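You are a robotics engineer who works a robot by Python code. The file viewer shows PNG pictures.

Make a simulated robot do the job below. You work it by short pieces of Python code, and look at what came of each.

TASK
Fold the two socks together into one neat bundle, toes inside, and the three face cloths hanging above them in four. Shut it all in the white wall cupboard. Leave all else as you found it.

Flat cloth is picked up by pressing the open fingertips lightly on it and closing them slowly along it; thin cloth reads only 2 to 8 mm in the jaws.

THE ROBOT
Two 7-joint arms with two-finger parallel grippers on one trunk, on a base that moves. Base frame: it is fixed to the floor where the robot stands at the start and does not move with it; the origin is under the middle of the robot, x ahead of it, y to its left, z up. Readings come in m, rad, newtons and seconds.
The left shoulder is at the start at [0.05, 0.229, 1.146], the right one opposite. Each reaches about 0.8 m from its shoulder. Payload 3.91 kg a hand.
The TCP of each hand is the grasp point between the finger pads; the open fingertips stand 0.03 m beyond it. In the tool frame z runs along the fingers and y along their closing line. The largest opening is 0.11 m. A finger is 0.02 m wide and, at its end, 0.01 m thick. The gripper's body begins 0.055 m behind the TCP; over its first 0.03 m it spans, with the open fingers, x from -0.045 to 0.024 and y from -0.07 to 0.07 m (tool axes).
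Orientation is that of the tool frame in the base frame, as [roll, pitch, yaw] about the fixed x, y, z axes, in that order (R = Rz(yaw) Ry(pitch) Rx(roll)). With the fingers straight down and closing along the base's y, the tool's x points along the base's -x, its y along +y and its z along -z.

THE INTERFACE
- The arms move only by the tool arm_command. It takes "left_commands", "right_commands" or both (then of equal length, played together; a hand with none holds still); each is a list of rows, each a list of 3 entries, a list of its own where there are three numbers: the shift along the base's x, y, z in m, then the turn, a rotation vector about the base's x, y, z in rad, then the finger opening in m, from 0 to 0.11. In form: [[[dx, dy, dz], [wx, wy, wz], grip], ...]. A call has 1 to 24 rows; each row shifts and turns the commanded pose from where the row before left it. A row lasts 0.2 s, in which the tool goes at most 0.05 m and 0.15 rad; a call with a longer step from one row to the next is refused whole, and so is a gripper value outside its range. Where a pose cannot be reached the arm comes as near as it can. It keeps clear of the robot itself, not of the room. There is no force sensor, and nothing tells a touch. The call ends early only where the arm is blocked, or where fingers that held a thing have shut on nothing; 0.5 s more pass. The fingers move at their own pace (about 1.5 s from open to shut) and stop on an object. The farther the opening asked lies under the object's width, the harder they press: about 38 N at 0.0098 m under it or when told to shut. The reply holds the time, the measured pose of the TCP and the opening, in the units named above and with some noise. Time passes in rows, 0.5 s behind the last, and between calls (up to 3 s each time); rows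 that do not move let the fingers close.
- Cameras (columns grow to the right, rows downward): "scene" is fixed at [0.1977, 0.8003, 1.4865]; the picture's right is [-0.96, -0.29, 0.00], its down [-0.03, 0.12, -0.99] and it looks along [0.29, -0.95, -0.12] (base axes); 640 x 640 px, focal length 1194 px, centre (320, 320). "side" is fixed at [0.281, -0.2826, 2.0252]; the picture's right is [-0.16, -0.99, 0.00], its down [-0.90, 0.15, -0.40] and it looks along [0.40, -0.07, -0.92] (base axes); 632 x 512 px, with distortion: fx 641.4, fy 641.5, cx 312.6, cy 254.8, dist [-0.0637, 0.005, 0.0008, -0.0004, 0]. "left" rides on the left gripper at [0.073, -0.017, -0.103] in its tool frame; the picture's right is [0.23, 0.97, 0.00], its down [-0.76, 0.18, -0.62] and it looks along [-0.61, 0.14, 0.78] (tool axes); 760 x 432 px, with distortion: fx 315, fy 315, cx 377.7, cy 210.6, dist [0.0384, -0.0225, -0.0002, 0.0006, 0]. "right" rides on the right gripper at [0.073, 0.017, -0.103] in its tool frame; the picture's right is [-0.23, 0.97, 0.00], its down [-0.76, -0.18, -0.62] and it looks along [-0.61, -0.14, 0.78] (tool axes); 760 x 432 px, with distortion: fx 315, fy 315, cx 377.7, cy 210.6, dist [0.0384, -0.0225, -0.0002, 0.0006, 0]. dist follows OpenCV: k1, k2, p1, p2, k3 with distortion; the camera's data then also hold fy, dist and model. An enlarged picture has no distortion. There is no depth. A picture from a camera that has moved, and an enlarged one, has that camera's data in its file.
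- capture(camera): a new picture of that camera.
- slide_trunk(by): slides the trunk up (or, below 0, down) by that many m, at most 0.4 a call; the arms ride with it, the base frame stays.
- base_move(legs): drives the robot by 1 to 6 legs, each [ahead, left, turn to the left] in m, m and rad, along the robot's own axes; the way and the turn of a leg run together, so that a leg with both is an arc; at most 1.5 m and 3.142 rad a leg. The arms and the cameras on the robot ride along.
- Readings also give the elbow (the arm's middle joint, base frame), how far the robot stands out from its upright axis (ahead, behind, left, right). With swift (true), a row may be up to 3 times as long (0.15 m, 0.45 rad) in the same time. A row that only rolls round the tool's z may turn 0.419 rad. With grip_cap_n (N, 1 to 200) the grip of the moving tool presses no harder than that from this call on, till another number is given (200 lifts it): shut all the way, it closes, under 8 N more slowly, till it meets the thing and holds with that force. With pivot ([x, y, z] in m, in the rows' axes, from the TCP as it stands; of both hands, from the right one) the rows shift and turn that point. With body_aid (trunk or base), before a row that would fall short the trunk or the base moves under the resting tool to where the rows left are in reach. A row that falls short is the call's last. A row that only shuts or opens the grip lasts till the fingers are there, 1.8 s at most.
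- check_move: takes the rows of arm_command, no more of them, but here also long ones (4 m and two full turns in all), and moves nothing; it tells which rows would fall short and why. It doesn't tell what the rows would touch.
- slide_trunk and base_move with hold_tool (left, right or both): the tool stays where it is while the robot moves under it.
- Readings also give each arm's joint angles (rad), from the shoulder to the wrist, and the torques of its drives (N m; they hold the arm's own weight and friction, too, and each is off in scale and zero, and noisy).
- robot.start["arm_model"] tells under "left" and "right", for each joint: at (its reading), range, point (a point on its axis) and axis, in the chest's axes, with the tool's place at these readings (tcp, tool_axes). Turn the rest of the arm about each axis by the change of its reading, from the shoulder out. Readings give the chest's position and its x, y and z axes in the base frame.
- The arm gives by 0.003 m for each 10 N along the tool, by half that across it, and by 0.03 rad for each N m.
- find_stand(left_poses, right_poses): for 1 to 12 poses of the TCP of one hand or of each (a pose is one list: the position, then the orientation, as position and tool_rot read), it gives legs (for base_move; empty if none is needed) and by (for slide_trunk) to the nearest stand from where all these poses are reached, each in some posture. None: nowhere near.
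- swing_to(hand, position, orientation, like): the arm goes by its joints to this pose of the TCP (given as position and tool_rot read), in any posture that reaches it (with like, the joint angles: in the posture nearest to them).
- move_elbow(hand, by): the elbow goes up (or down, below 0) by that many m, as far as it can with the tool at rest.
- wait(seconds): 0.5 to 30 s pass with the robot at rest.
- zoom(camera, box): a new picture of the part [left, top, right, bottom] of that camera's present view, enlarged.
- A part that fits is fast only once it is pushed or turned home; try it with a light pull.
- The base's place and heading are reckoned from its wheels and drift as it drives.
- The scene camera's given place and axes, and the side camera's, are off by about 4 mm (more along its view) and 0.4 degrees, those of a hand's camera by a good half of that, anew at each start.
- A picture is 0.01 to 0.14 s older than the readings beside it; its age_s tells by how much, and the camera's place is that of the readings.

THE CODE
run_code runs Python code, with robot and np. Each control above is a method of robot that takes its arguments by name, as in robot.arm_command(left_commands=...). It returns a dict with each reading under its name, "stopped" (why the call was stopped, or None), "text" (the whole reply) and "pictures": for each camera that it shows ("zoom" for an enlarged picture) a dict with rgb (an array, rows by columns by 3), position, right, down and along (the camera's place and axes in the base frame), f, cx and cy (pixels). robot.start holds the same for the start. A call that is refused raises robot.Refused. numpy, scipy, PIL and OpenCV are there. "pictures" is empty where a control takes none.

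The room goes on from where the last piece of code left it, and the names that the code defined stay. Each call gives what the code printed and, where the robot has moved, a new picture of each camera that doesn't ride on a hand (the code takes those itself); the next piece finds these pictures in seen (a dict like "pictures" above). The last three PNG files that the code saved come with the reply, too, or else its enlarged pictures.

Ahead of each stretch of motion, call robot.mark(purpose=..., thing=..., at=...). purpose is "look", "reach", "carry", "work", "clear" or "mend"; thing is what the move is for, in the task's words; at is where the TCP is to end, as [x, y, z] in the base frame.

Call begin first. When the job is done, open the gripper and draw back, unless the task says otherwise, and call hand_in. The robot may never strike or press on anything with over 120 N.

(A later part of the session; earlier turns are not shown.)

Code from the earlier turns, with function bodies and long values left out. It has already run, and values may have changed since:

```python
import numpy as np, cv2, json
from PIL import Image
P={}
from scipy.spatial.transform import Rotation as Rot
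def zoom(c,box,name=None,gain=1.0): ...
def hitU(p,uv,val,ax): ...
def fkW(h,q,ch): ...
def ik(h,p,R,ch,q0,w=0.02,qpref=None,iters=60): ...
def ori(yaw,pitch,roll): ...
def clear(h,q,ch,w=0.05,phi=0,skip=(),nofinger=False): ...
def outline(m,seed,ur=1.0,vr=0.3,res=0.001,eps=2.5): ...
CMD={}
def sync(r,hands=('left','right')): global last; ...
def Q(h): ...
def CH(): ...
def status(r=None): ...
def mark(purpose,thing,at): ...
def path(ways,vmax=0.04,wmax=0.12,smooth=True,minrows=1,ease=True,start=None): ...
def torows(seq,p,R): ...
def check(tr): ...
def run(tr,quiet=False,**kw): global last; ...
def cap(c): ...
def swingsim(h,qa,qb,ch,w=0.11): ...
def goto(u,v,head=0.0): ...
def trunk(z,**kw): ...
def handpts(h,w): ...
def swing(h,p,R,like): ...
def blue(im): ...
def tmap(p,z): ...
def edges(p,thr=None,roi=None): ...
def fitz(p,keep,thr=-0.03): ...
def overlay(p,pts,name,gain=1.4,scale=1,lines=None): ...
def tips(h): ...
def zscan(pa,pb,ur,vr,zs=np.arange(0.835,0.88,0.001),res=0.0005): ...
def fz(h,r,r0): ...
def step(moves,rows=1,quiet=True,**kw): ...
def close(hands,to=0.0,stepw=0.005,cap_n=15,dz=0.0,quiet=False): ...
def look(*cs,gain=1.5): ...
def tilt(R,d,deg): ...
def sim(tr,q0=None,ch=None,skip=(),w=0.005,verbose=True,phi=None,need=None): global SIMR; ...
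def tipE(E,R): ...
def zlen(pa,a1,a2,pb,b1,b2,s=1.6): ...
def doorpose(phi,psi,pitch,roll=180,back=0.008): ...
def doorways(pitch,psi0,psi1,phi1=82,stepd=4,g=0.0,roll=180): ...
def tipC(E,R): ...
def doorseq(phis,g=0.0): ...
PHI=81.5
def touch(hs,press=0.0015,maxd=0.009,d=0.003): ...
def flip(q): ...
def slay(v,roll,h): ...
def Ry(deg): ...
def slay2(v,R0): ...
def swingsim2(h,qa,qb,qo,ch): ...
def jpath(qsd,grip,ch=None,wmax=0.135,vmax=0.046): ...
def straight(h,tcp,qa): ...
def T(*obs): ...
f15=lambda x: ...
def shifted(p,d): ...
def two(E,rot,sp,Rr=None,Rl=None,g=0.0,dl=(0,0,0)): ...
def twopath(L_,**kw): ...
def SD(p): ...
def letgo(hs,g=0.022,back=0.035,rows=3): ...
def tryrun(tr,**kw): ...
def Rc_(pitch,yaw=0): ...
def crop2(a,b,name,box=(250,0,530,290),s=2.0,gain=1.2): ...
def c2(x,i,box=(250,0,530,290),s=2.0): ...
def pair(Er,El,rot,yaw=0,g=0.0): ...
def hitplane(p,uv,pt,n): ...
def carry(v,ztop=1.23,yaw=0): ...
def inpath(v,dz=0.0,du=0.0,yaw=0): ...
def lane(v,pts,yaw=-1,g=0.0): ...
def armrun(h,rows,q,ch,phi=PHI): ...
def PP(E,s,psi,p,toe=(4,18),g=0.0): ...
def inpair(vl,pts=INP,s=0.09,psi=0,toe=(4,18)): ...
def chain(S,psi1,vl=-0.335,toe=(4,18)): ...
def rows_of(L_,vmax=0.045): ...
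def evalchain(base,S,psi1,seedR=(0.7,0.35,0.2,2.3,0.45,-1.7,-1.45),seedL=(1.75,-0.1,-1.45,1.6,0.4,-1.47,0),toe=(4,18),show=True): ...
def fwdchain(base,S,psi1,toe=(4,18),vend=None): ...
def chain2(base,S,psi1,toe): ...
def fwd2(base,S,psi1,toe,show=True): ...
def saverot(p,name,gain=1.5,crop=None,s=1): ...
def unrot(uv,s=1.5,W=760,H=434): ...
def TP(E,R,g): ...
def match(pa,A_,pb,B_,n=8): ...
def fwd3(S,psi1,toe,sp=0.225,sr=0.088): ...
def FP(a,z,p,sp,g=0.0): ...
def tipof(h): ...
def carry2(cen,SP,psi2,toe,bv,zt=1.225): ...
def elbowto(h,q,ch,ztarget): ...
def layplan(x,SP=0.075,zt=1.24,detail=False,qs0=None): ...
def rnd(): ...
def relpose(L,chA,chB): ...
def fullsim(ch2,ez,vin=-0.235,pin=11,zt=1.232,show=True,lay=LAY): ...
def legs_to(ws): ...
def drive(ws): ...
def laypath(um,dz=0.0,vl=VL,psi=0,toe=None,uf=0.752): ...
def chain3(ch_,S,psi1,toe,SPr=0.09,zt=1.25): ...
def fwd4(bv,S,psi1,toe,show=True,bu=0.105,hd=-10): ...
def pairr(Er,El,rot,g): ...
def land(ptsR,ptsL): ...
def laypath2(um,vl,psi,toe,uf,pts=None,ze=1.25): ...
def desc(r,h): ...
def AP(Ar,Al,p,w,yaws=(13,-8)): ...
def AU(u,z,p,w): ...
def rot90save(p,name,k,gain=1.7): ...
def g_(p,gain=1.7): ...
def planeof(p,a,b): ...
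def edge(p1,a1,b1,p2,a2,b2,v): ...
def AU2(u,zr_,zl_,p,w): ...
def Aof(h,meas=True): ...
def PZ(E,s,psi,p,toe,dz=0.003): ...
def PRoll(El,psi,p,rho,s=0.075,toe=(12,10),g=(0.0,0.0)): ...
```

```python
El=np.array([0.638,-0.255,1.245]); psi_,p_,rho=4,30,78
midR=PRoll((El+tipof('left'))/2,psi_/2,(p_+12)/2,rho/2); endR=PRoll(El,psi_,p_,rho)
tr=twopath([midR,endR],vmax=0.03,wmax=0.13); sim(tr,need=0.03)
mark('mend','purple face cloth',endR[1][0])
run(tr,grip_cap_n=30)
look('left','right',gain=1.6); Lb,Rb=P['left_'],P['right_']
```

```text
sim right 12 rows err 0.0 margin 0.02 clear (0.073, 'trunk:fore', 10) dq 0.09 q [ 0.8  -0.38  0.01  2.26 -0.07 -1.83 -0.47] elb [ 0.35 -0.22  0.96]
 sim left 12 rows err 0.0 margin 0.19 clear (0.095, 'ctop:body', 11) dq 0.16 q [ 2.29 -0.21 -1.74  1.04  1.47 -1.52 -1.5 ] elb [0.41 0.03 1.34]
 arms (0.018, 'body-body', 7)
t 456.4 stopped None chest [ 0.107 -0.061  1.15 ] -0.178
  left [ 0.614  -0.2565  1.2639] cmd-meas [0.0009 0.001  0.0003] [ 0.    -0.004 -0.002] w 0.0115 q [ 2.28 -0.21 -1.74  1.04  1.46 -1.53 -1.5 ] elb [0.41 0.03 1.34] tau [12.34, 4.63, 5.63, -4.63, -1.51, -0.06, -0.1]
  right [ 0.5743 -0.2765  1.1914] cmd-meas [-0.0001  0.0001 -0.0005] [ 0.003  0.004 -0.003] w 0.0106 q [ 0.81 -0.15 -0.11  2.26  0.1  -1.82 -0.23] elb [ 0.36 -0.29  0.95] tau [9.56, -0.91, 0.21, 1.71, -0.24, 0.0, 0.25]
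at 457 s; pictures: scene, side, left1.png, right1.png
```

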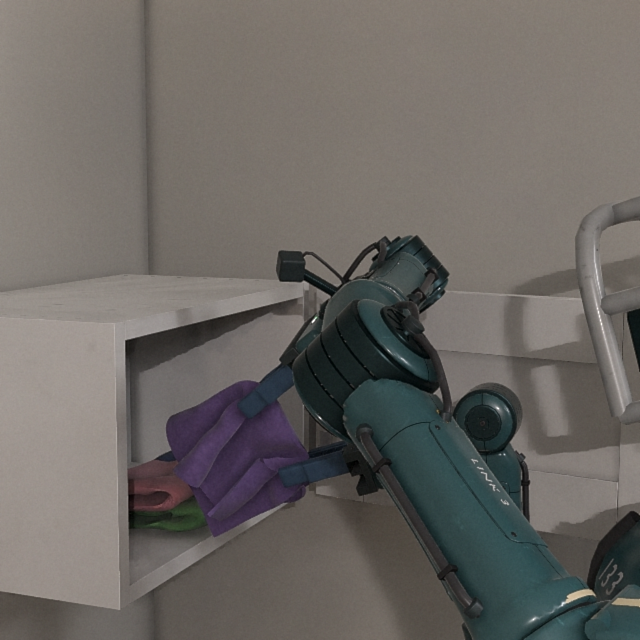

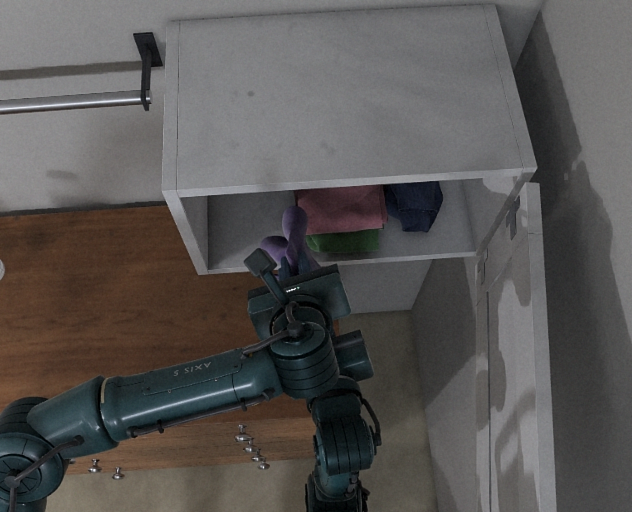

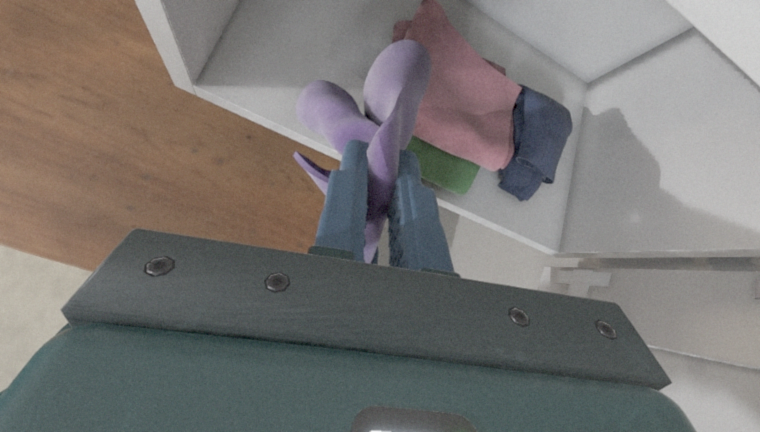

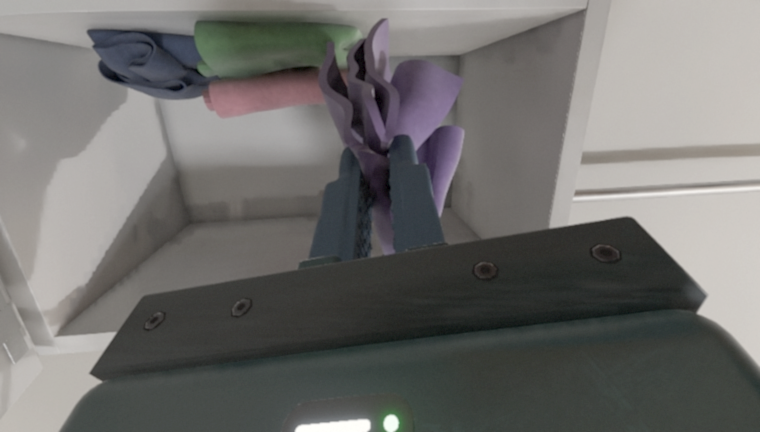

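```python
zs0=zoom('scene',[150,370,330,550],'z1.png',gain=1.8)
p,R=CMD['right']; nlow=R[:,1]*np.sign(R[1,1])   # toward the former lower finger (left side)
print(nlow)
tr={'right':[(p+nlow*0.018*(i+1)/4,R,0.012+0.058*(i+1)/4) for i in range(4)]}
sim(tr,need=0.03)
mark('mend','purple face cloth',tr['right'][-1][0])
run(tr)
look('right',gain=1.6); zs1=zoom('scene',[150,370,330,550],'z2.png',gain=1.8)
```

```text
[-0.1719  0.9685 -0.1801]
 sim right 4 rows err 0.0 margin 0.18 clear (0.088, 'trunk:fore', 3) dq 0.02 q [ 0.79 -0.16 -0.17  2.27  0.07 -1.82 -0.18] elb [ 0.35 -0.29  0.95]
 arms (0.021, 'body-body', 0)
t 457.9 stopped None chest [ 0.107 -0.061  1.15 ] -0.178
  left [ 0.6146 -0.2561  1.2648] cmd-meas [ 0.0003  0.0006 -0.0006] [ 0.002 -0.    -0.003] w 0.0115 q [ 2.28 -0.21 -1.74  1.04  1.46 -1.53 -1.5 ] elb [0.41 0.03 1.34] tau [10.43, 3.21, 5.99, -3.98, -0.7, 0.12, -0.14]
  right [ 0.5711 -0.2593  1.1871] cmd-meas [-0.      0.0004  0.0005] [0.    0.004 0.002] w 0.0702 q [ 0.78 -0.17 -0.16  2.27  0.05 -1.82 -0.2 ] elb [ 0.35 -0.28  0.95] tau [11.07, -2.47, -0.89, 2.69, -0.09, 0.68, 0.06]
at 458 s; pictures: scene, side, z1.png, right1.png, z2.png
```

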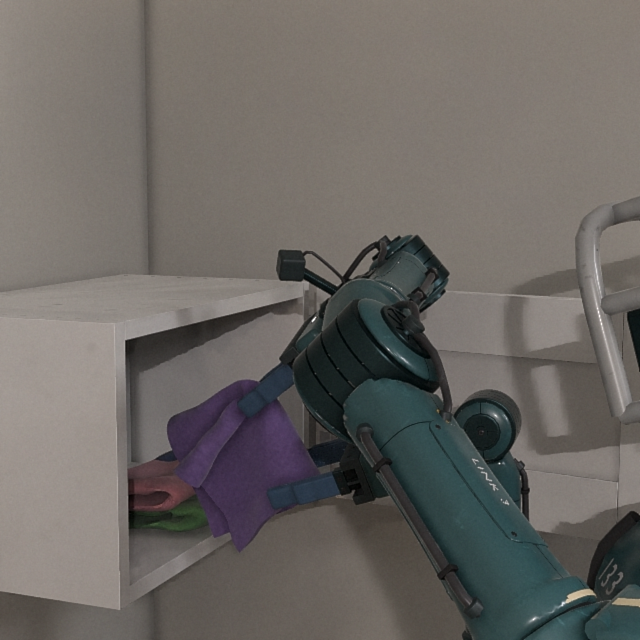

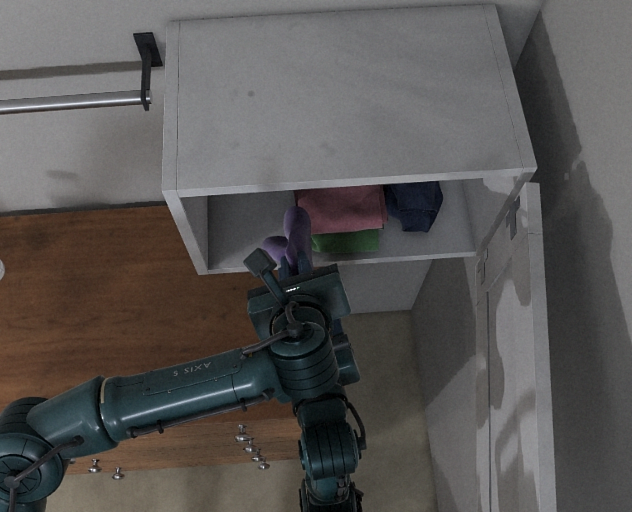

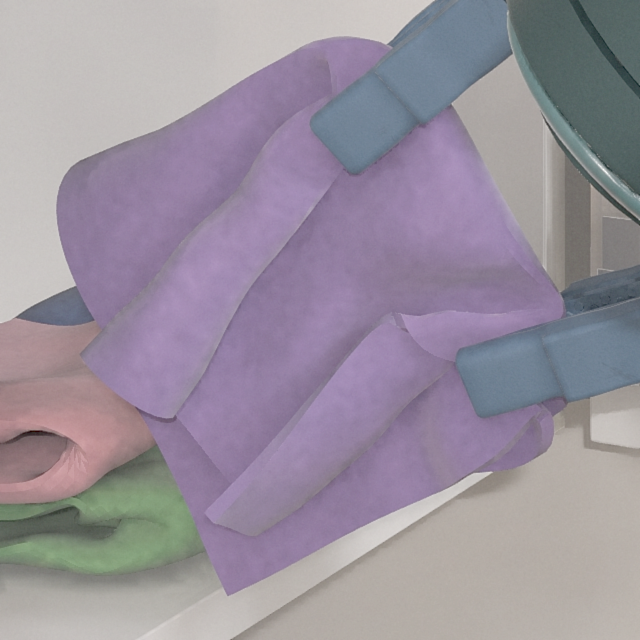

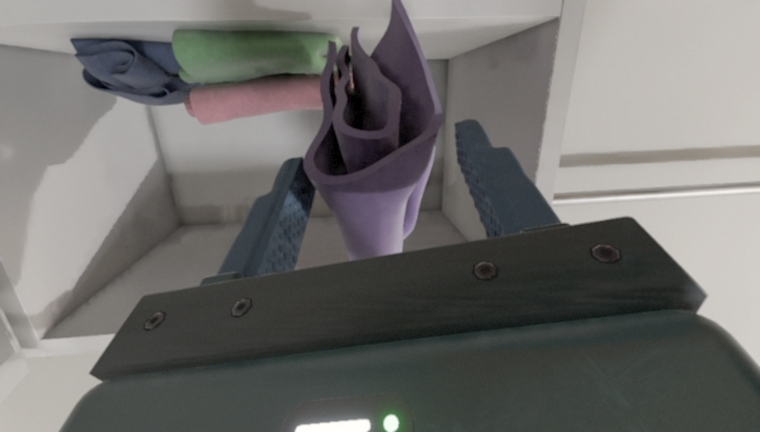

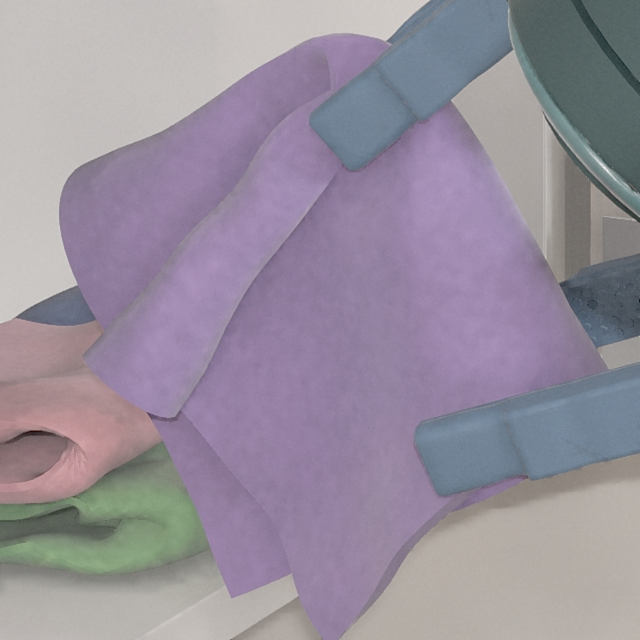

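```python
Rc1=P['right_']; za=zoom('right',[200,0,560,205],'z1.png',gain=1.9); zs1=zoom('scene',[150,380,340,570],'z2.png',gain=1.9); look('left',gain=1.6)
sc=cap('scene')
print('outer lower corner',T((Rc1,(394,1)),(sc,(241,551))),'inner lower',T((Rc1,(355,28)),(sc,(215,537))))
p,R=CMD['right']; print('right tip',tipof('right'),'axes',R.round(2))
def intool(X,h='right'):
    p,R=CMD[h]; return ((X-p)@R).round(4)
for x in(0.01,0.02,0.03):
    print('x',x,[intool(hitplane(Rc1,uv,p+R[:,0]*x,R[:,0])) for uv in((345,184),(372,136),(310,165),(440,118))])
```

```text
outer lower corner (array([ 0.6364, -0.2421,  1.1067]), [0.0015, 0.0015]) inner lower (array([ 0.6755, -0.2607,  1.1115]), [0.0014, 0.0014])
right tip [ 0.5994 -0.2557  1.1782] axes [[-0.28 -0.17  0.94]
 [-0.22  0.97  0.11]
 [-0.93 -0.18 -0.31]]
x 0.01 [array([ 0.01  , -0.0116, -0.0005]), array([ 0.01  , -0.0013,  0.0369]), array([ 0.01  , -0.0299,  0.021 ]), array([0.01  , 0.0315, 0.0401])]
x 0.02 [array([ 0.02  , -0.0072, -0.0165]), array([0.02  , 0.0015, 0.0151]), array([ 0.02  , -0.0227,  0.0017]), array([0.02  , 0.0292, 0.0178])]
x 0.03 [array([ 0.03  , -0.0028, -0.0324]), array([ 0.03  ,  0.0042, -0.0067]), array([ 0.03  , -0.0154, -0.0177]), array([ 0.03  ,  0.0268, -0.0045])]
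at 459 s; pictures: z1.png, z2.png, left1.png
```

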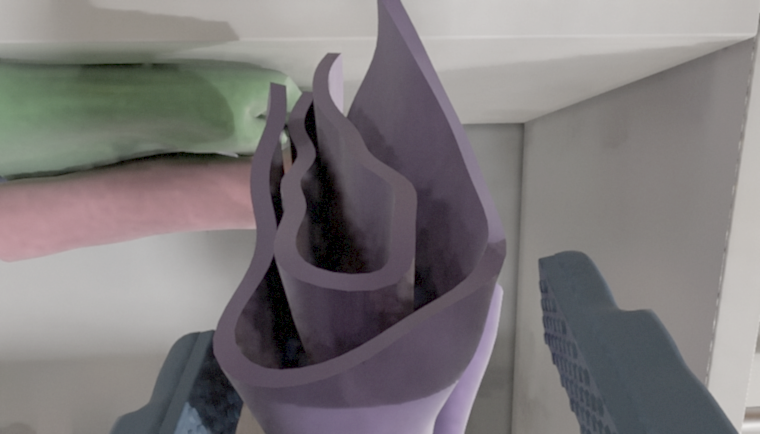

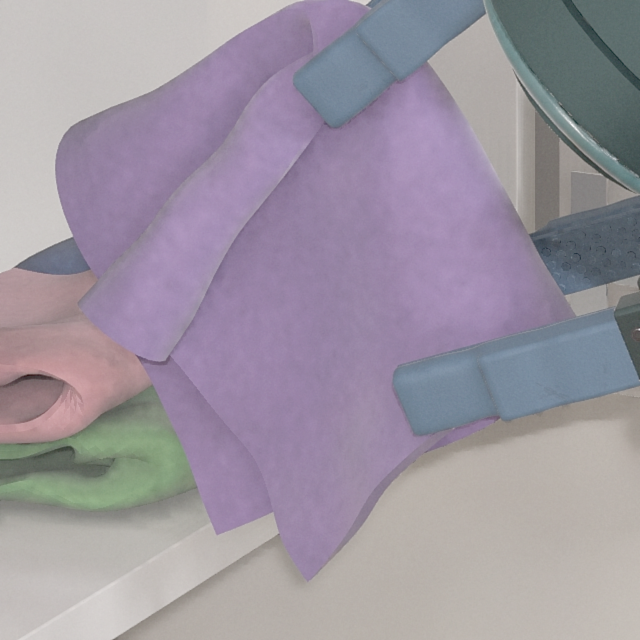

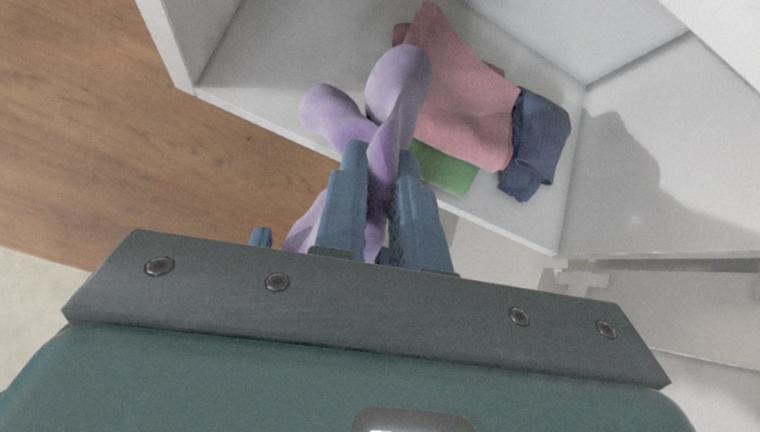

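```python
p0,R0=CMD['right']; sg=np.sign(R0[:,1]@nlow); fw=R0@np.array([0.2,0,1.0]); fw/=np.linalg.norm(fw)
stp=[(0.033,-0.031,-0.011),(0.027,-0.028,-0.011),(0.022,-0.027,-0.003),(0.017,-0.025,0.005),(0.013,-0.019,0.011),(0.009,-0.012,0.014),(0.006,-0.008,0.014)]
rows=[(p0+nlow*(a+b)/2+fw*f,R0,a-b) for a,b,f in stp]; rows+=[(rows[-1][0],R0,0.0)]*2
tr={'right':rows}; sim(tr,need=0.03)
mark('mend','purple face cloth',rows[-1][0])
run(tr,grip_cap_n=30)
look('right',gain=1.6); za=zoom('right',[200,0,560,205],'z1.png',gain=1.9); zs1=zoom('scene',[150,380,340,570],'z2.png',gain=1.9)
```

```text
sim right 9 rows err 0.0 margin 0.14 clear (0.086, 'trunk:fore', 5) dq 0.05 q [ 0.78 -0.13 -0.18  2.24  0.08 -1.77 -0.17] elb [ 0.35 -0.29  0.95]
 arms (0.021, 'body-body', 2)
t 461.5 stopped None chest [ 0.107 -0.061  1.15 ] -0.178
  left [ 0.6147 -0.2561  1.2642] cmd-meas [ 0.0002  0.0006 -0.    ] [ 0.001 -0.003 -0.003] w 0.0115 q [ 2.28 -0.21 -1.74  1.04  1.46 -1.53 -1.5 ] elb [0.41 0.03 1.34] tau [12.04, 4.14, 6.37, -4.55, -1.08, 0.17, -0.04]
  right [ 0.5835 -0.26    1.1816] cmd-meas [-0.0001  0.001  -0.0007] [ 0.     0.003 -0.   ] w 0.0102 q [ 0.77 -0.17 -0.16  2.24  0.06 -1.77 -0.2 ] elb [ 0.35 -0.28  0.94] tau [10.28, -2.05, -0.3, 2.39, -0.02, 0.4, 0.02]
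at 462 s; pictures: scene, side, right1.png, z1.png, z2.png
```

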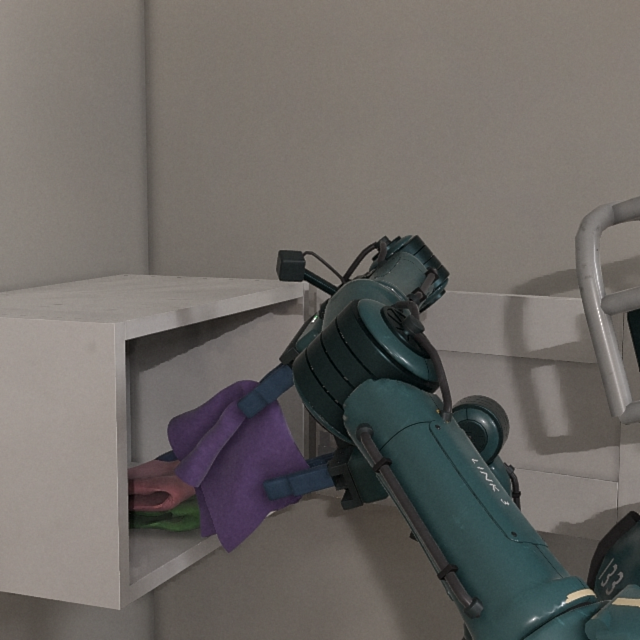

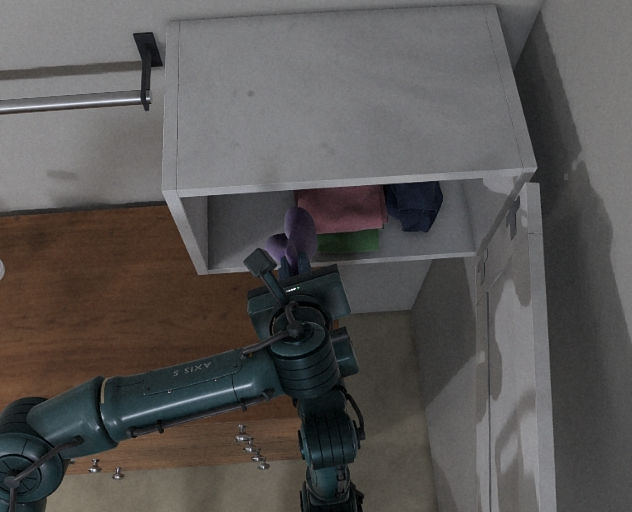

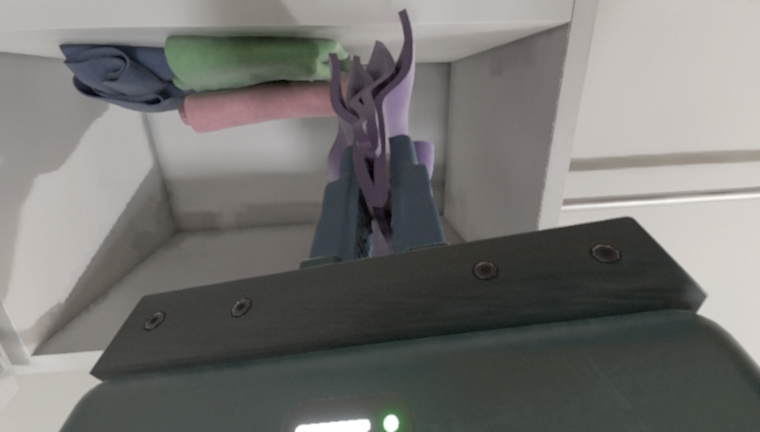

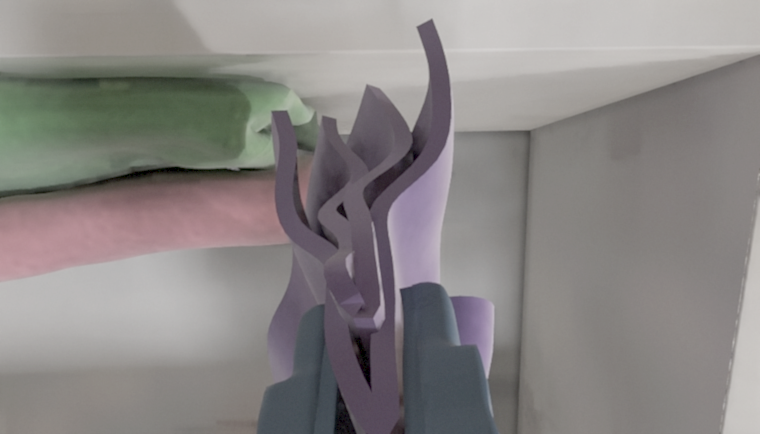

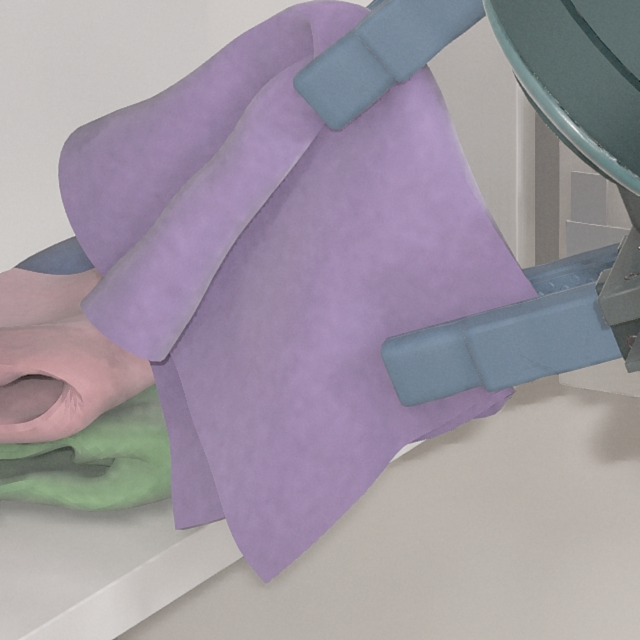

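```python
Rc2=P['right_']; sc=cap('scene')
print('outer lower',T((Rc2,(403,9)),(sc,(229.5,552))),'inner lower',T((Rc2,(376,42)),(sc,(202.5,537))))
Er,El_=tipof('right'),tipof('left'); d_=ori(psi_,p_,0); M=Rot.from_rotvec(d_[:,2]*np.radians(rho)).as_matrix()
rel=(M@d_).T@(Er-El_); print('right tip in pair frame (down, left, ahead)',rel.round(4))
def PF(E,s,psi,p,toe,ah=0.008,dz=0.002,g=0.0):
    a,b=PP(E,s,psi,p,toe,g); d=ori(psi,p,0)[:,2]
    return ((a[0]+d*ah/2+[0,0,dz],a[1],g),(b[0]-d*ah/2-[0,0,dz],b[1],g))
SP=0.079; toe3=(12,11)
m=PRoll([0.636,-0.252,1.258],1,19,38,s=SP); m=((m[0][0]+ori(1,19,0)[:,2]*0.01,m[0][1],0.0),m[1])
ENT=PF([0.64,-0.29,1.262],SP,-3,8,toe3)
tr=twopath([m,ENT],vmax=0.03,wmax=0.13); sim(tr,need=0.03)
mark('carry','purple face cloth',ENT[1][0])
run(tr,grip_cap_n=30)
look('left','right',gain=1.6); zs1=zoom('scene',[110,340,300,530],'z2.png',gain=1.9)
```

```text
outer lower (array([ 0.6475, -0.2382,  1.1053]), [0.0017, 0.0017]) inner lower (array([ 0.6837, -0.2487,  1.1143]), [0.0011, 0.0011])
right tip in pair frame (down, left, ahead) [ 0.017  -0.0748  0.014 ]
 sim right 12 rows err 0.0 margin 0.25 clear (-0.0, 'door:fore', 11) dq 0.1 q [ 1.03  0.4  -0.23  2.06  0.58 -1.44 -1.24] elb [ 0.35 -0.46  1.02]
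 sim left 12 rows err 0.0 margin 0.21 clear (0.096, 'ctop:body', 0) dq 0.16 q [ 2.23  0.02 -1.78  1.65  0.77 -1.39  0.21] elb [0.44 0.1  1.34]
 arms (0.024, 'body-body', 0)
Traceback (most recent call last):
  File "code241", line 12, in <module>
    tr=twopath([m,ENT],vmax=0.03,wmax=0.13); sim(tr,need=0.03)
                                             ~~~^^^^^^^^^^^^^^
  File "code30", line 16, in sim
    if need is not None: assert SIMR['err']<0.002 and SIMR['clear']>=need and SIMR['arms']>=0.015,'plan not clear'
                                ^^^^^^^^^^^^^^^^^^^^^^^^^^^^^^^^^^^^^^^^^^^^^^^^^^^^^^^^^^^^^^^^^
AssertionError: plan not clear
at 462 s; pictures: none, as the robot has not moved
```

```python
q=Q('right'); ch=CH()
for i,(p,R,g) in enumerate(tr['right']):
    q,e,er=ik('right',p,R,ch,q,w=0.005,iters=20); print(i,q.round(2),fkW('right',q,ch)[2][3].round(3),clear('right',q,ch,g,PHI,(),nofinger=True))
```

```text
0 [ 0.78 -0.13 -0.15  2.23  0.1  -1.75 -0.25] [ 0.349 -0.294  0.945] (0.089, 'trunk:fore')
1 [ 0.79 -0.06 -0.13  2.22  0.18 -1.72 -0.35] [ 0.349 -0.315  0.946] (0.1, 'trunk:fore')
2 [ 0.8   0.   -0.11  2.21  0.25 -1.68 -0.45] [ 0.349 -0.336  0.949] (0.097, 'door:upper')
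3 [ 0.82  0.06 -0.1   2.19  0.33 -1.64 -0.55] [ 0.348 -0.355  0.952] (0.088, 'door:upper')
4 [ 0.83  0.12 -0.09  2.17  0.39 -1.6  -0.65] [ 0.346 -0.373  0.957] (0.078, 'door:upper')
5 [ 0.85  0.17 -0.09  2.15  0.45 -1.56 -0.75] [ 0.345 -0.389  0.963] (0.065, 'door:fore')
6 [ 0.87  0.22 -0.11  2.14  0.48 -1.54 -0.84] [ 0.345 -0.403  0.97 ] (0.052, 'door:fore')
7 [ 0.9   0.26 -0.13  2.12  0.5  -1.52 -0.92] [ 0.345 -0.417  0.98 ] (0.04, 'door:fore')
8 [ 0.93  0.31 -0.16  2.1   0.53 -1.5  -1.01] [ 0.346 -0.429  0.99 ] (0.029, 'door:fore')
9 [ 0.97  0.35 -0.18  2.08  0.55 -1.47 -1.1 ] [ 0.346 -0.44   1.001] (0.019, 'door:fore')
10 [ 1.01  0.38 -0.21  2.06  0.57 -1.45 -1.19] [ 0.347 -0.451  1.012] (0.006, 'door:fore')
11 [ 1.03  0.4  -0.23  2.06  0.58 -1.44 -1.24] [ 0.347 -0.455  1.018] (-0.0, 'door:fore')
at 462 s; pictures: none, as the robot has not moved
```

```python
mark('carry','purple face cloth',ENT[1][0])
run({h:tr[h][:7] for h in tr},grip_cap_n=30)
rest={h:tr[h][7:] for h in tr}; sim(rest)
q=Q('right'); 
for zt in(0.96,0.95,0.94):
    qe=elbowto('right',q,CH(),zt); print(zt,qe.round(2)); sim({'right':rest['right']},q0={'right':qe})
```

```text
t 464.2 stopped None chest [ 0.107 -0.062  1.149] -0.178
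  left [ 0.6086 -0.2487  1.2704] cmd-meas [0.0004 0.0013 0.0001] [0.    0.004 0.003] w 0.0113 q [ 2.32 -0.05 -1.77  1.44  1.15 -1.37 -0.48] elb [0.42 0.08 1.36] tau [10.86, 4.14, 6.79, -5.18, -1.17, -0.44, 0.08]
  right [ 0.6045 -0.3236  1.222 ] cmd-meas [-0.0006  0.     -0.0002] [-0.002  0.002 -0.008] w 0.0101 q [ 0.88  0.21 -0.1   2.13  0.48 -1.54 -0.85] elb [ 0.35 -0.4   0.97] tau [10.75, 0.93, 3.22, 1.86, -0.48, 0.49, -0.28]
 sim right 5 rows err 0.0 margin 0.4 clear (0.002, 'door:fore', 4) dq 0.09 q [ 1.03  0.39 -0.22  2.05  0.57 -1.45 -1.25] elb [ 0.35 -0.45  1.02]
 sim left 5 rows err 0.0 margin 0.38 clear (0.113, 'ctop:body', 0) dq 0.16 q [ 2.25  0.02 -1.79  1.65  0.78 -1.38  0.21] elb [0.44 0.1  1.34]
 arms (0.025, 'body-body', 0)
0.96 [ 0.87  0.02  0.01  2.13  0.38 -1.62 -1.02]
 sim right 5 rows err 0.0 margin 0.4 clear (0.042, 'door:fore', 4) dq 0.08 q [ 1.    0.23 -0.11  2.05  0.49 -1.54 -1.39] elb [ 0.37 -0.41  1.  ]
 arms (-0.002, 'body-body', 4)
0.95 [ 0.87  0.02  0.01  2.13  0.38 -1.62 -1.02]
 sim right 5 rows err 0.0 margin 0.4 clear (0.042, 'door:fore', 4) dq 0.08 q [ 1.    0.23 -0.11  2.05  0.49 -1.54 -1.39] elb [ 0.37 -0.41  1.  ]
 arms (-0.002, 'body-body', 4)
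0.94 [ 0.87  0.02  0.01  2.13  0.38 -1.62 -1.02]
 sim right 5 rows err 0.0 margin 0.4 clear (0.042, 'door:fore', 4) dq 0.08 q [ 1.    0.23 -0.11  2.05  0.49 -1.54 -1.39] elb [ 0.37 -0.41  1.  ]
 arms (-0.002, 'body-body', 4)
at 464 s; pictures: scene, side
```

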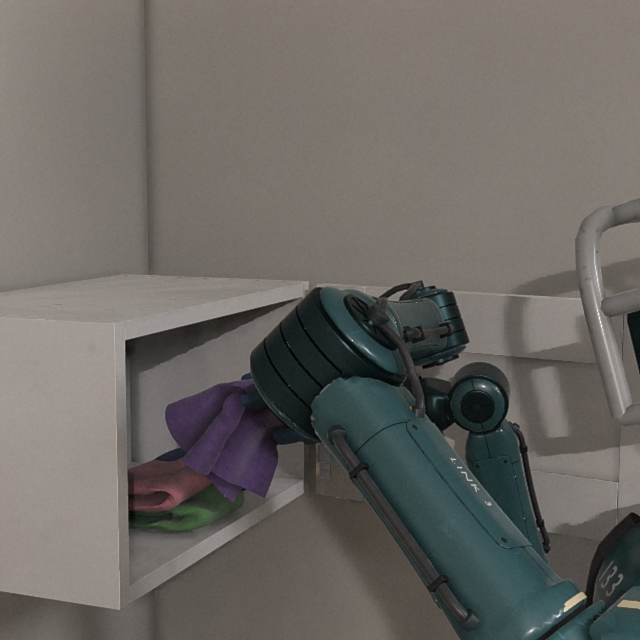

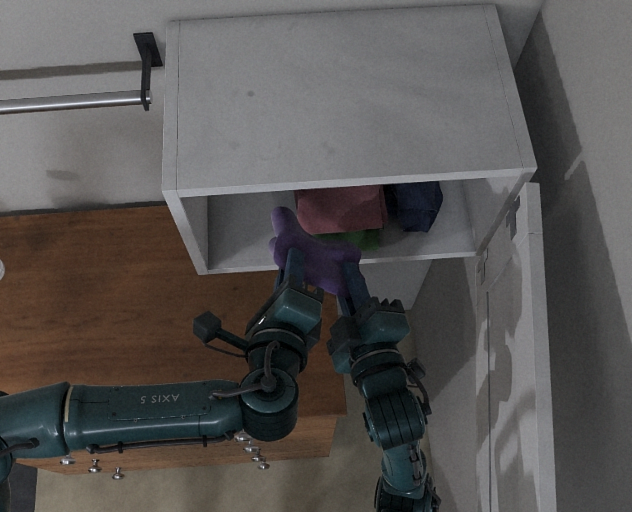

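```python
r=robot.move_elbow(hand='right',by=-0.03); last=r; status()
sim(rest,need=0.025)
run(rest,grip_cap_n=30)
look('left','right',gain=1.6); zs1=zoom('scene',[110,340,300,530],'z2.png',gain=1.9)
```

```text
t 468.1 stopped None chest [ 0.107 -0.061  1.149] -0.178
  left [ 0.6087 -0.248   1.2706] cmd-meas [ 0.0004  0.0006 -0.0001] [ 0.001 -0.     0.005] w 0.0113 q [ 2.31 -0.04 -1.77  1.45  1.15 -1.36 -0.48] elb [0.42 0.08 1.36] tau [11.18, 4.44, 6.61, -4.97, -1.2, -0.47, 0.08]
  right [ 0.6046 -0.3235  1.2222] cmd-meas [-0.0007 -0.0001 -0.0004] [-0.006  0.002 -0.004] w 0.0101 q [ 0.87  0.04  0.    2.13  0.39 -1.62 -1.  ] elb [ 0.36 -0.35  0.96] tau [10.59, 0.03, 1.6, 2.89, -0.6, 0.41, -0.28]
 sim right 5 rows err 0.0 margin 0.39 clear (0.039, 'door:fore', 4) dq 0.09 q [ 1.    0.24 -0.11  2.06  0.5  -1.53 -1.38] elb [ 0.36 -0.41  1.  ]
 sim left 5 rows err 0.0 margin 0.38 clear (0.113, 'ctop:body', 0) dq 0.16 q [ 2.25  0.02 -1.79  1.65  0.78 -1.38  0.21] elb [0.44 0.1  1.34]
 arms (0.025, 'body-body', 0)
t 469.7 stopped None chest [ 0.107 -0.061  1.15 ] -0.178
  left [ 0.6096 -0.2436  1.2651] cmd-meas [-0.0003  0.0005 -0.0004] [-0.003 -0.001  0.007] w 0.011 q [ 2.24  0.02 -1.79  1.65  0.78 -1.38  0.2 ] elb [0.44 0.1  1.34] tau [10.87, 2.99, 7.77, -3.95, -0.75, -0.48, 0.02]
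  right [ 0.6132 -0.3344  1.2682] cmd-meas [-0.0007  0.0001 -0.0007] [-0.006 -0.001 -0.002] w 0.0101 q [ 1.    0.23 -0.11  2.05  0.49 -1.53 -1.39] elb [ 0.36 -0.41  1.  ] tau [11.64, 0.72, 2.34, 2.83, -0.51, 0.83, -0.31]
at 470 s; pictures: scene, side, left1.png, right1.png, z2.png
```

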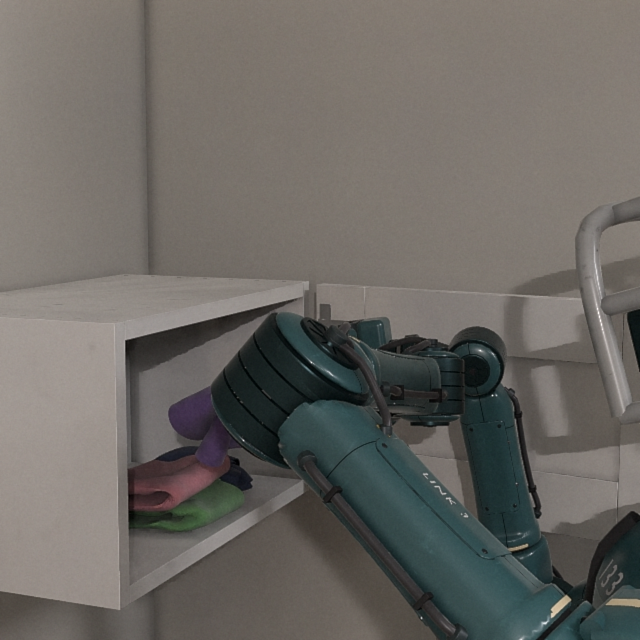

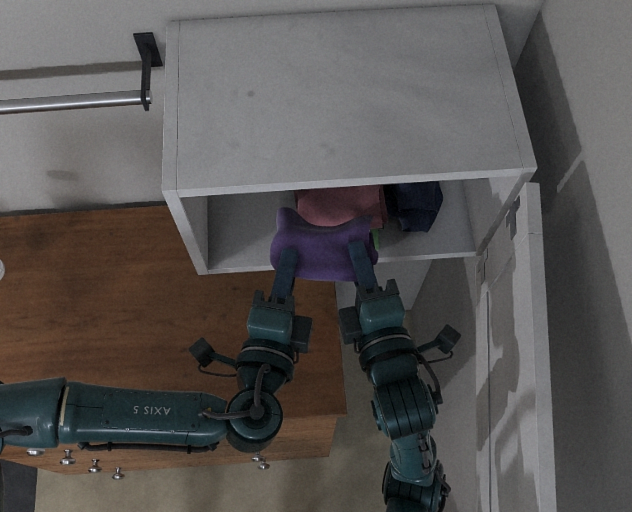

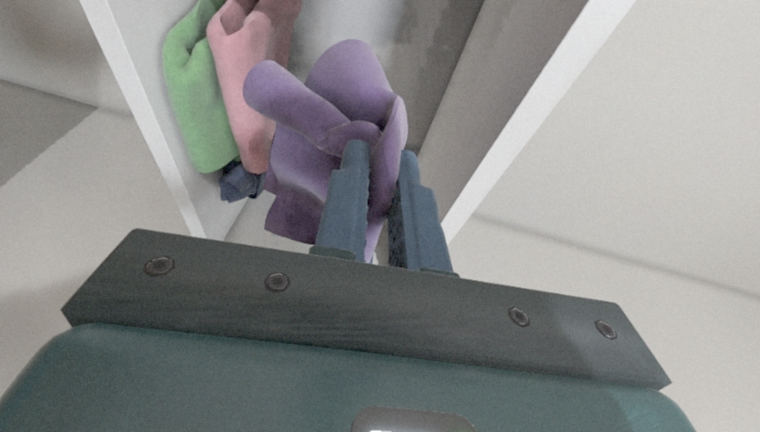

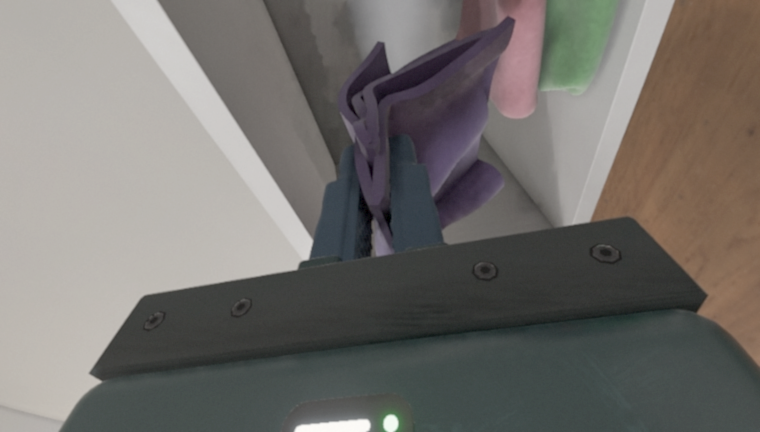

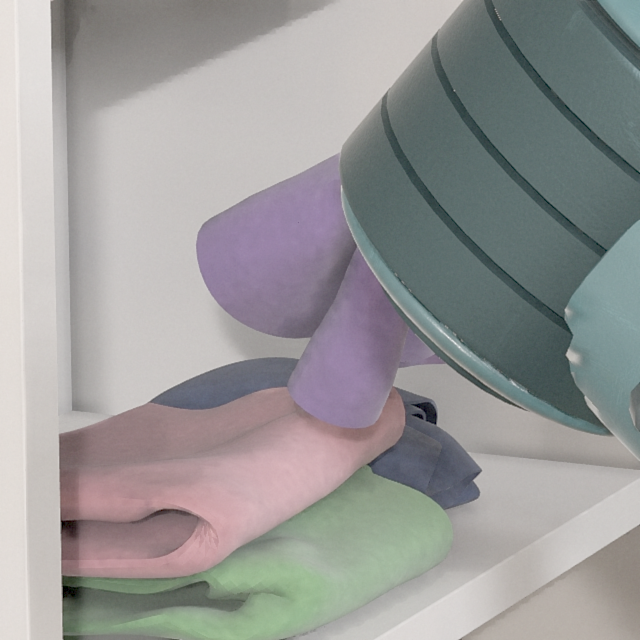

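```python
Lh,Rh=P['left_'],P['right_']; sc=cap('scene')
za=zoom('right',[330,10,540,130]); zb=zoom('right',[330,120,540,240]); zc=zoom('left',[220,25,430,145]); zd=zoom('left',[220,135,430,255])
Image.fromarray(np.hstack([np.rot90(g_(zb,2.0),-1),np.rot90(g_(za,2.0),-1)])).save('z2.png')
Image.fromarray(np.hstack([np.rot90(g_(zc,1.7),1),np.rot90(g_(zd,1.7),1)])).save('z1.png')
zoom('side',[250,190,400,310],'z3.png',gain=1.8)
print('tube end',T((Lh,(258,82)),(Rh,(492,175)),(sc,(211,461))),'corner',T((Lh,(265,228)),(Rh,(513,20))))
print(tipof('left'),tipof('right'))
```

```text
tube end (array([ 0.6783, -0.259 ,  1.1894]), [0.0051, 0.0012, 0.0043]) corner (array([ 0.6531, -0.3677,  1.1931]), [0.0025, 0.0025])
[ 0.6381 -0.2503  1.2606] [ 0.6419 -0.3297  1.2634]
at 470 s; pictures: z2.png, z1.png, z3.png
```

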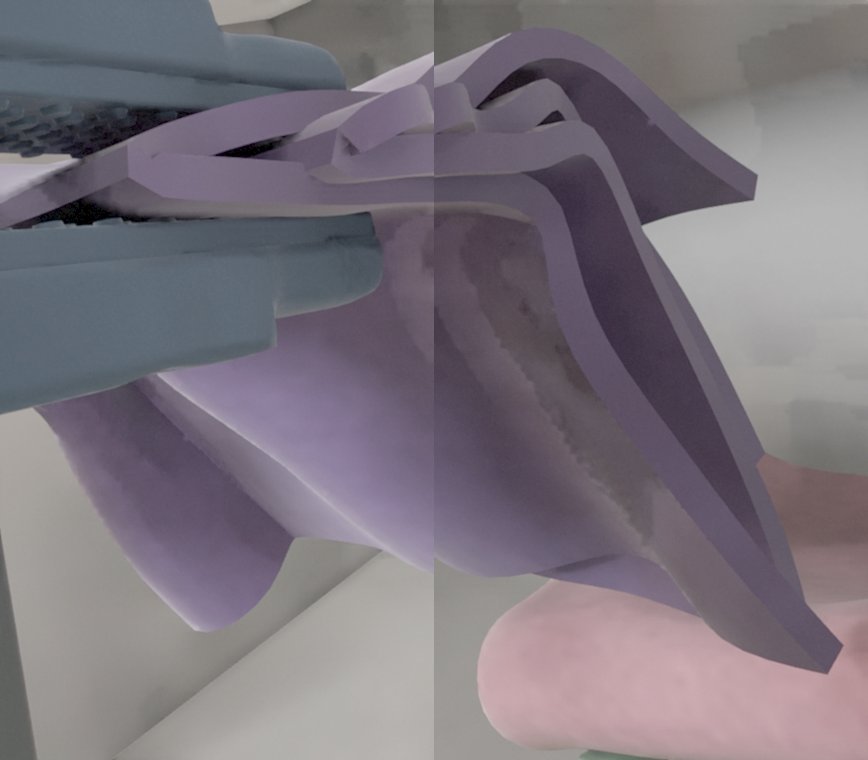

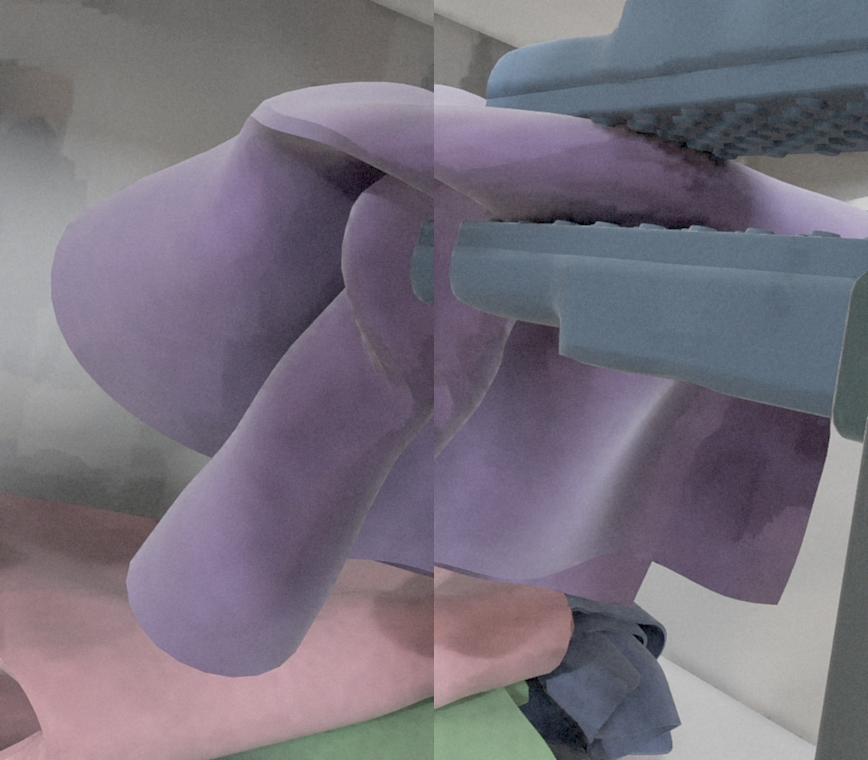

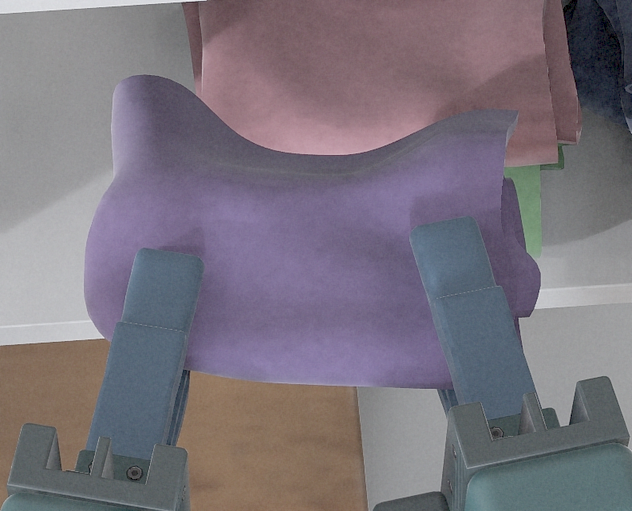

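```python
VLu=-0.329; psi=-2
IN=[PF([0.70,VLu+0.004,1.258],SP,psi,3,toe3),PF([0.78,VLu,1.256],SP,psi,1,toe3),PF([0.848,VLu,1.248],SP,psi,1,toe3)]
LAYu=[PF([u,VLu,z],SP,psi,p,toe3) for u,z,p in[(0.848,1.228,2),(0.828,1.218,6),(0.805,1.208,13),(0.787,1.195,22),(0.775,1.184,28)]]
trI=twopath(IN,vmax=0.033,wmax=0.1)
q2=sim(trI,need=0.002); sim(trI,skip=('ctop',),need=0.012); sim(rows_of([IN[-1]]+LAYu,vmax=0.016),q0=q2,skip=('ctop',))
mark('carry','purple face cloth',[0.75,VLu,1.2])
run(trI,grip_cap_n=30)
look('left','right',gain=1.8)
```

```text
sim right 8 rows err 0.0 margin 0.5 clear (0.003, 'ctop:body', 4) dq 0.17 q [ 1.23  0.13 -0.15  1.1   0.61 -0.79 -1.82] elb [ 0.4  -0.38  1.07]
 sim left 8 rows err 0.0 margin 0.12 clear (0.008, 'ctop:body', 4) dq 0.2 q [ 1.89 -0.29 -1.95  0.59  0.59 -0.77 -0.03] elb [0.45 0.   1.24]
 arms (0.027, 'body-body', 0)
 sim right 8 rows err 0.0 margin 0.5 clear (0.03, 'door:fore', 1) dq 0.17 q [ 1.23  0.13 -0.15  1.1   0.61 -0.79 -1.82] elb [ 0.4  -0.38  1.07]
 sim left 8 rows err 0.0 margin 0.12 clear (0.034, 'cleft:cam', 6) dq 0.2 q [ 1.89 -0.29 -1.95  0.59  0.59 -0.77 -0.03] elb [0.45 0.   1.24]
 arms (0.027, 'body-body', 0)
 sim right 8 rows err 0.0 margin 0.53 clear (0.031, 'door:upper', 7) dq 0.14 q [ 1.2   0.21 -0.19  1.35  0.57 -1.41 -1.56] elb [ 0.39 -0.41  1.06]
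 sim left 8 rows err 0.0 margin 0.12 clear (0.034, 'cleft:cam', 0) dq 0.12 q [ 1.95 -0.18 -1.74  0.87  1.03 -1.07 -0.28] elb [0.46 0.03 1.26]
 arms (0.027, 'body-body', 0)
t 472.2 stopped None chest [ 0.107 -0.062  1.149] -0.178
  left [ 0.8153 -0.2851  1.2462] cmd-meas [0.0008 0.0024 0.0004] [-0.004 -0.003  0.008] w 0.0106 q [ 1.9  -0.29 -1.97  0.58  0.62 -0.76 -0.04] elb [0.45 0.   1.24] tau [14.9, 3.7, 4.3, -4.97, -0.86, -0.65, 0.01]
  right [ 0.8213 -0.3729  1.2506] cmd-meas [-0.0003 -0.0009 -0.0002] [-0.    -0.005 -0.008] w 0.0101 q [ 1.23  0.12 -0.14  1.1   0.61 -0.8  -1.84] elb [ 0.4  -0.38  1.07] tau [16.07, 1.54, 3.5, 6.69, -0.54, 1.0, -0.08]
at 473 s; pictures: scene, side, left1.png, right1.png
```

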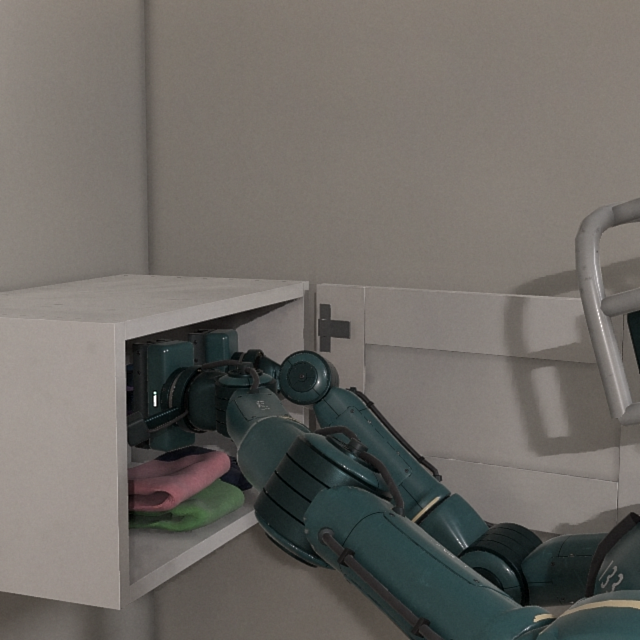

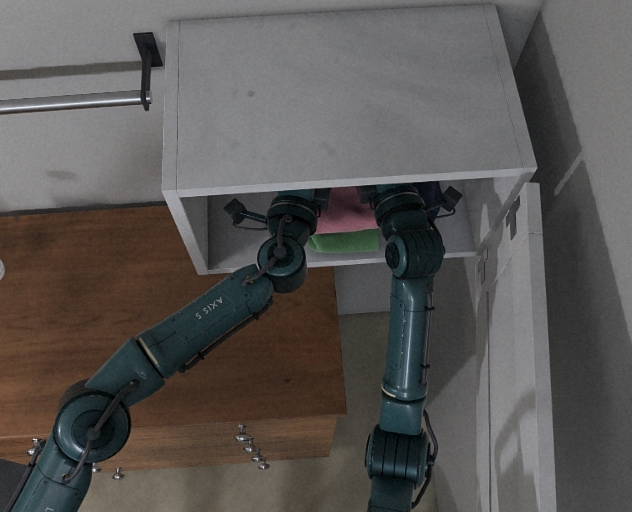

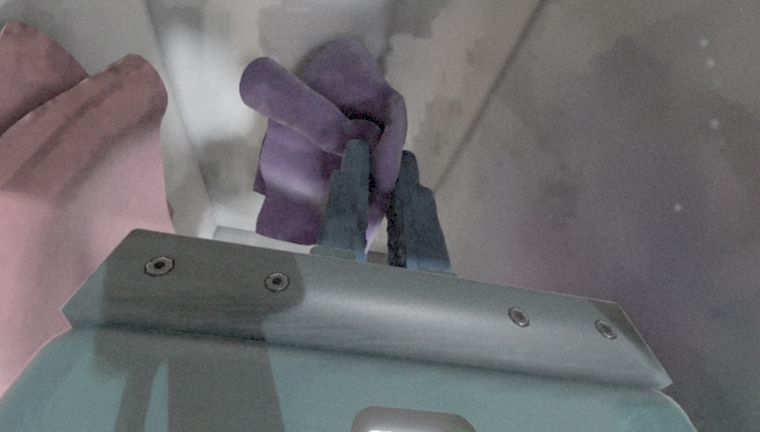

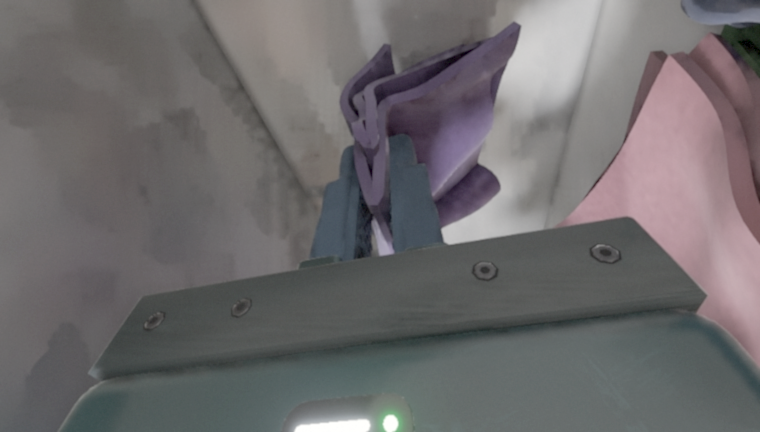

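```python
Li,Ri=P['left_'],P['right_']
print('pink R corner',[hitU(Ri,(668,55),v,1).round(3) for v in(-0.385,-0.395)],'L corner',[hitU(Li,(155,70),v,1).round(3) for v in(-0.268,-0.28)], T((Li,(155,70)),(Ri,(560,226))))
print('purple tube',T((Li,(255,80)),(Ri,(490,180))),'corner',T((Li,(256,236)),(Ri,(518,25))))
```

```text
pink R corner [array([ 0.852, -0.385,  1.13 ]), array([ 0.837, -0.395,  1.143])] L corner [array([ 0.839, -0.268,  1.156]), array([ 0.856, -0.28 ,  1.144])] (array([ 0.8536, -0.2777,  1.1475]), [0.0015, 0.0015])
purple tube (array([ 0.8897, -0.2948,  1.1787]), [0.0044, 0.0044]) corner (array([ 0.8606, -0.4065,  1.1799]), [0.0055, 0.0055])
at 473 s; pictures: none, as the robot has not moved
```

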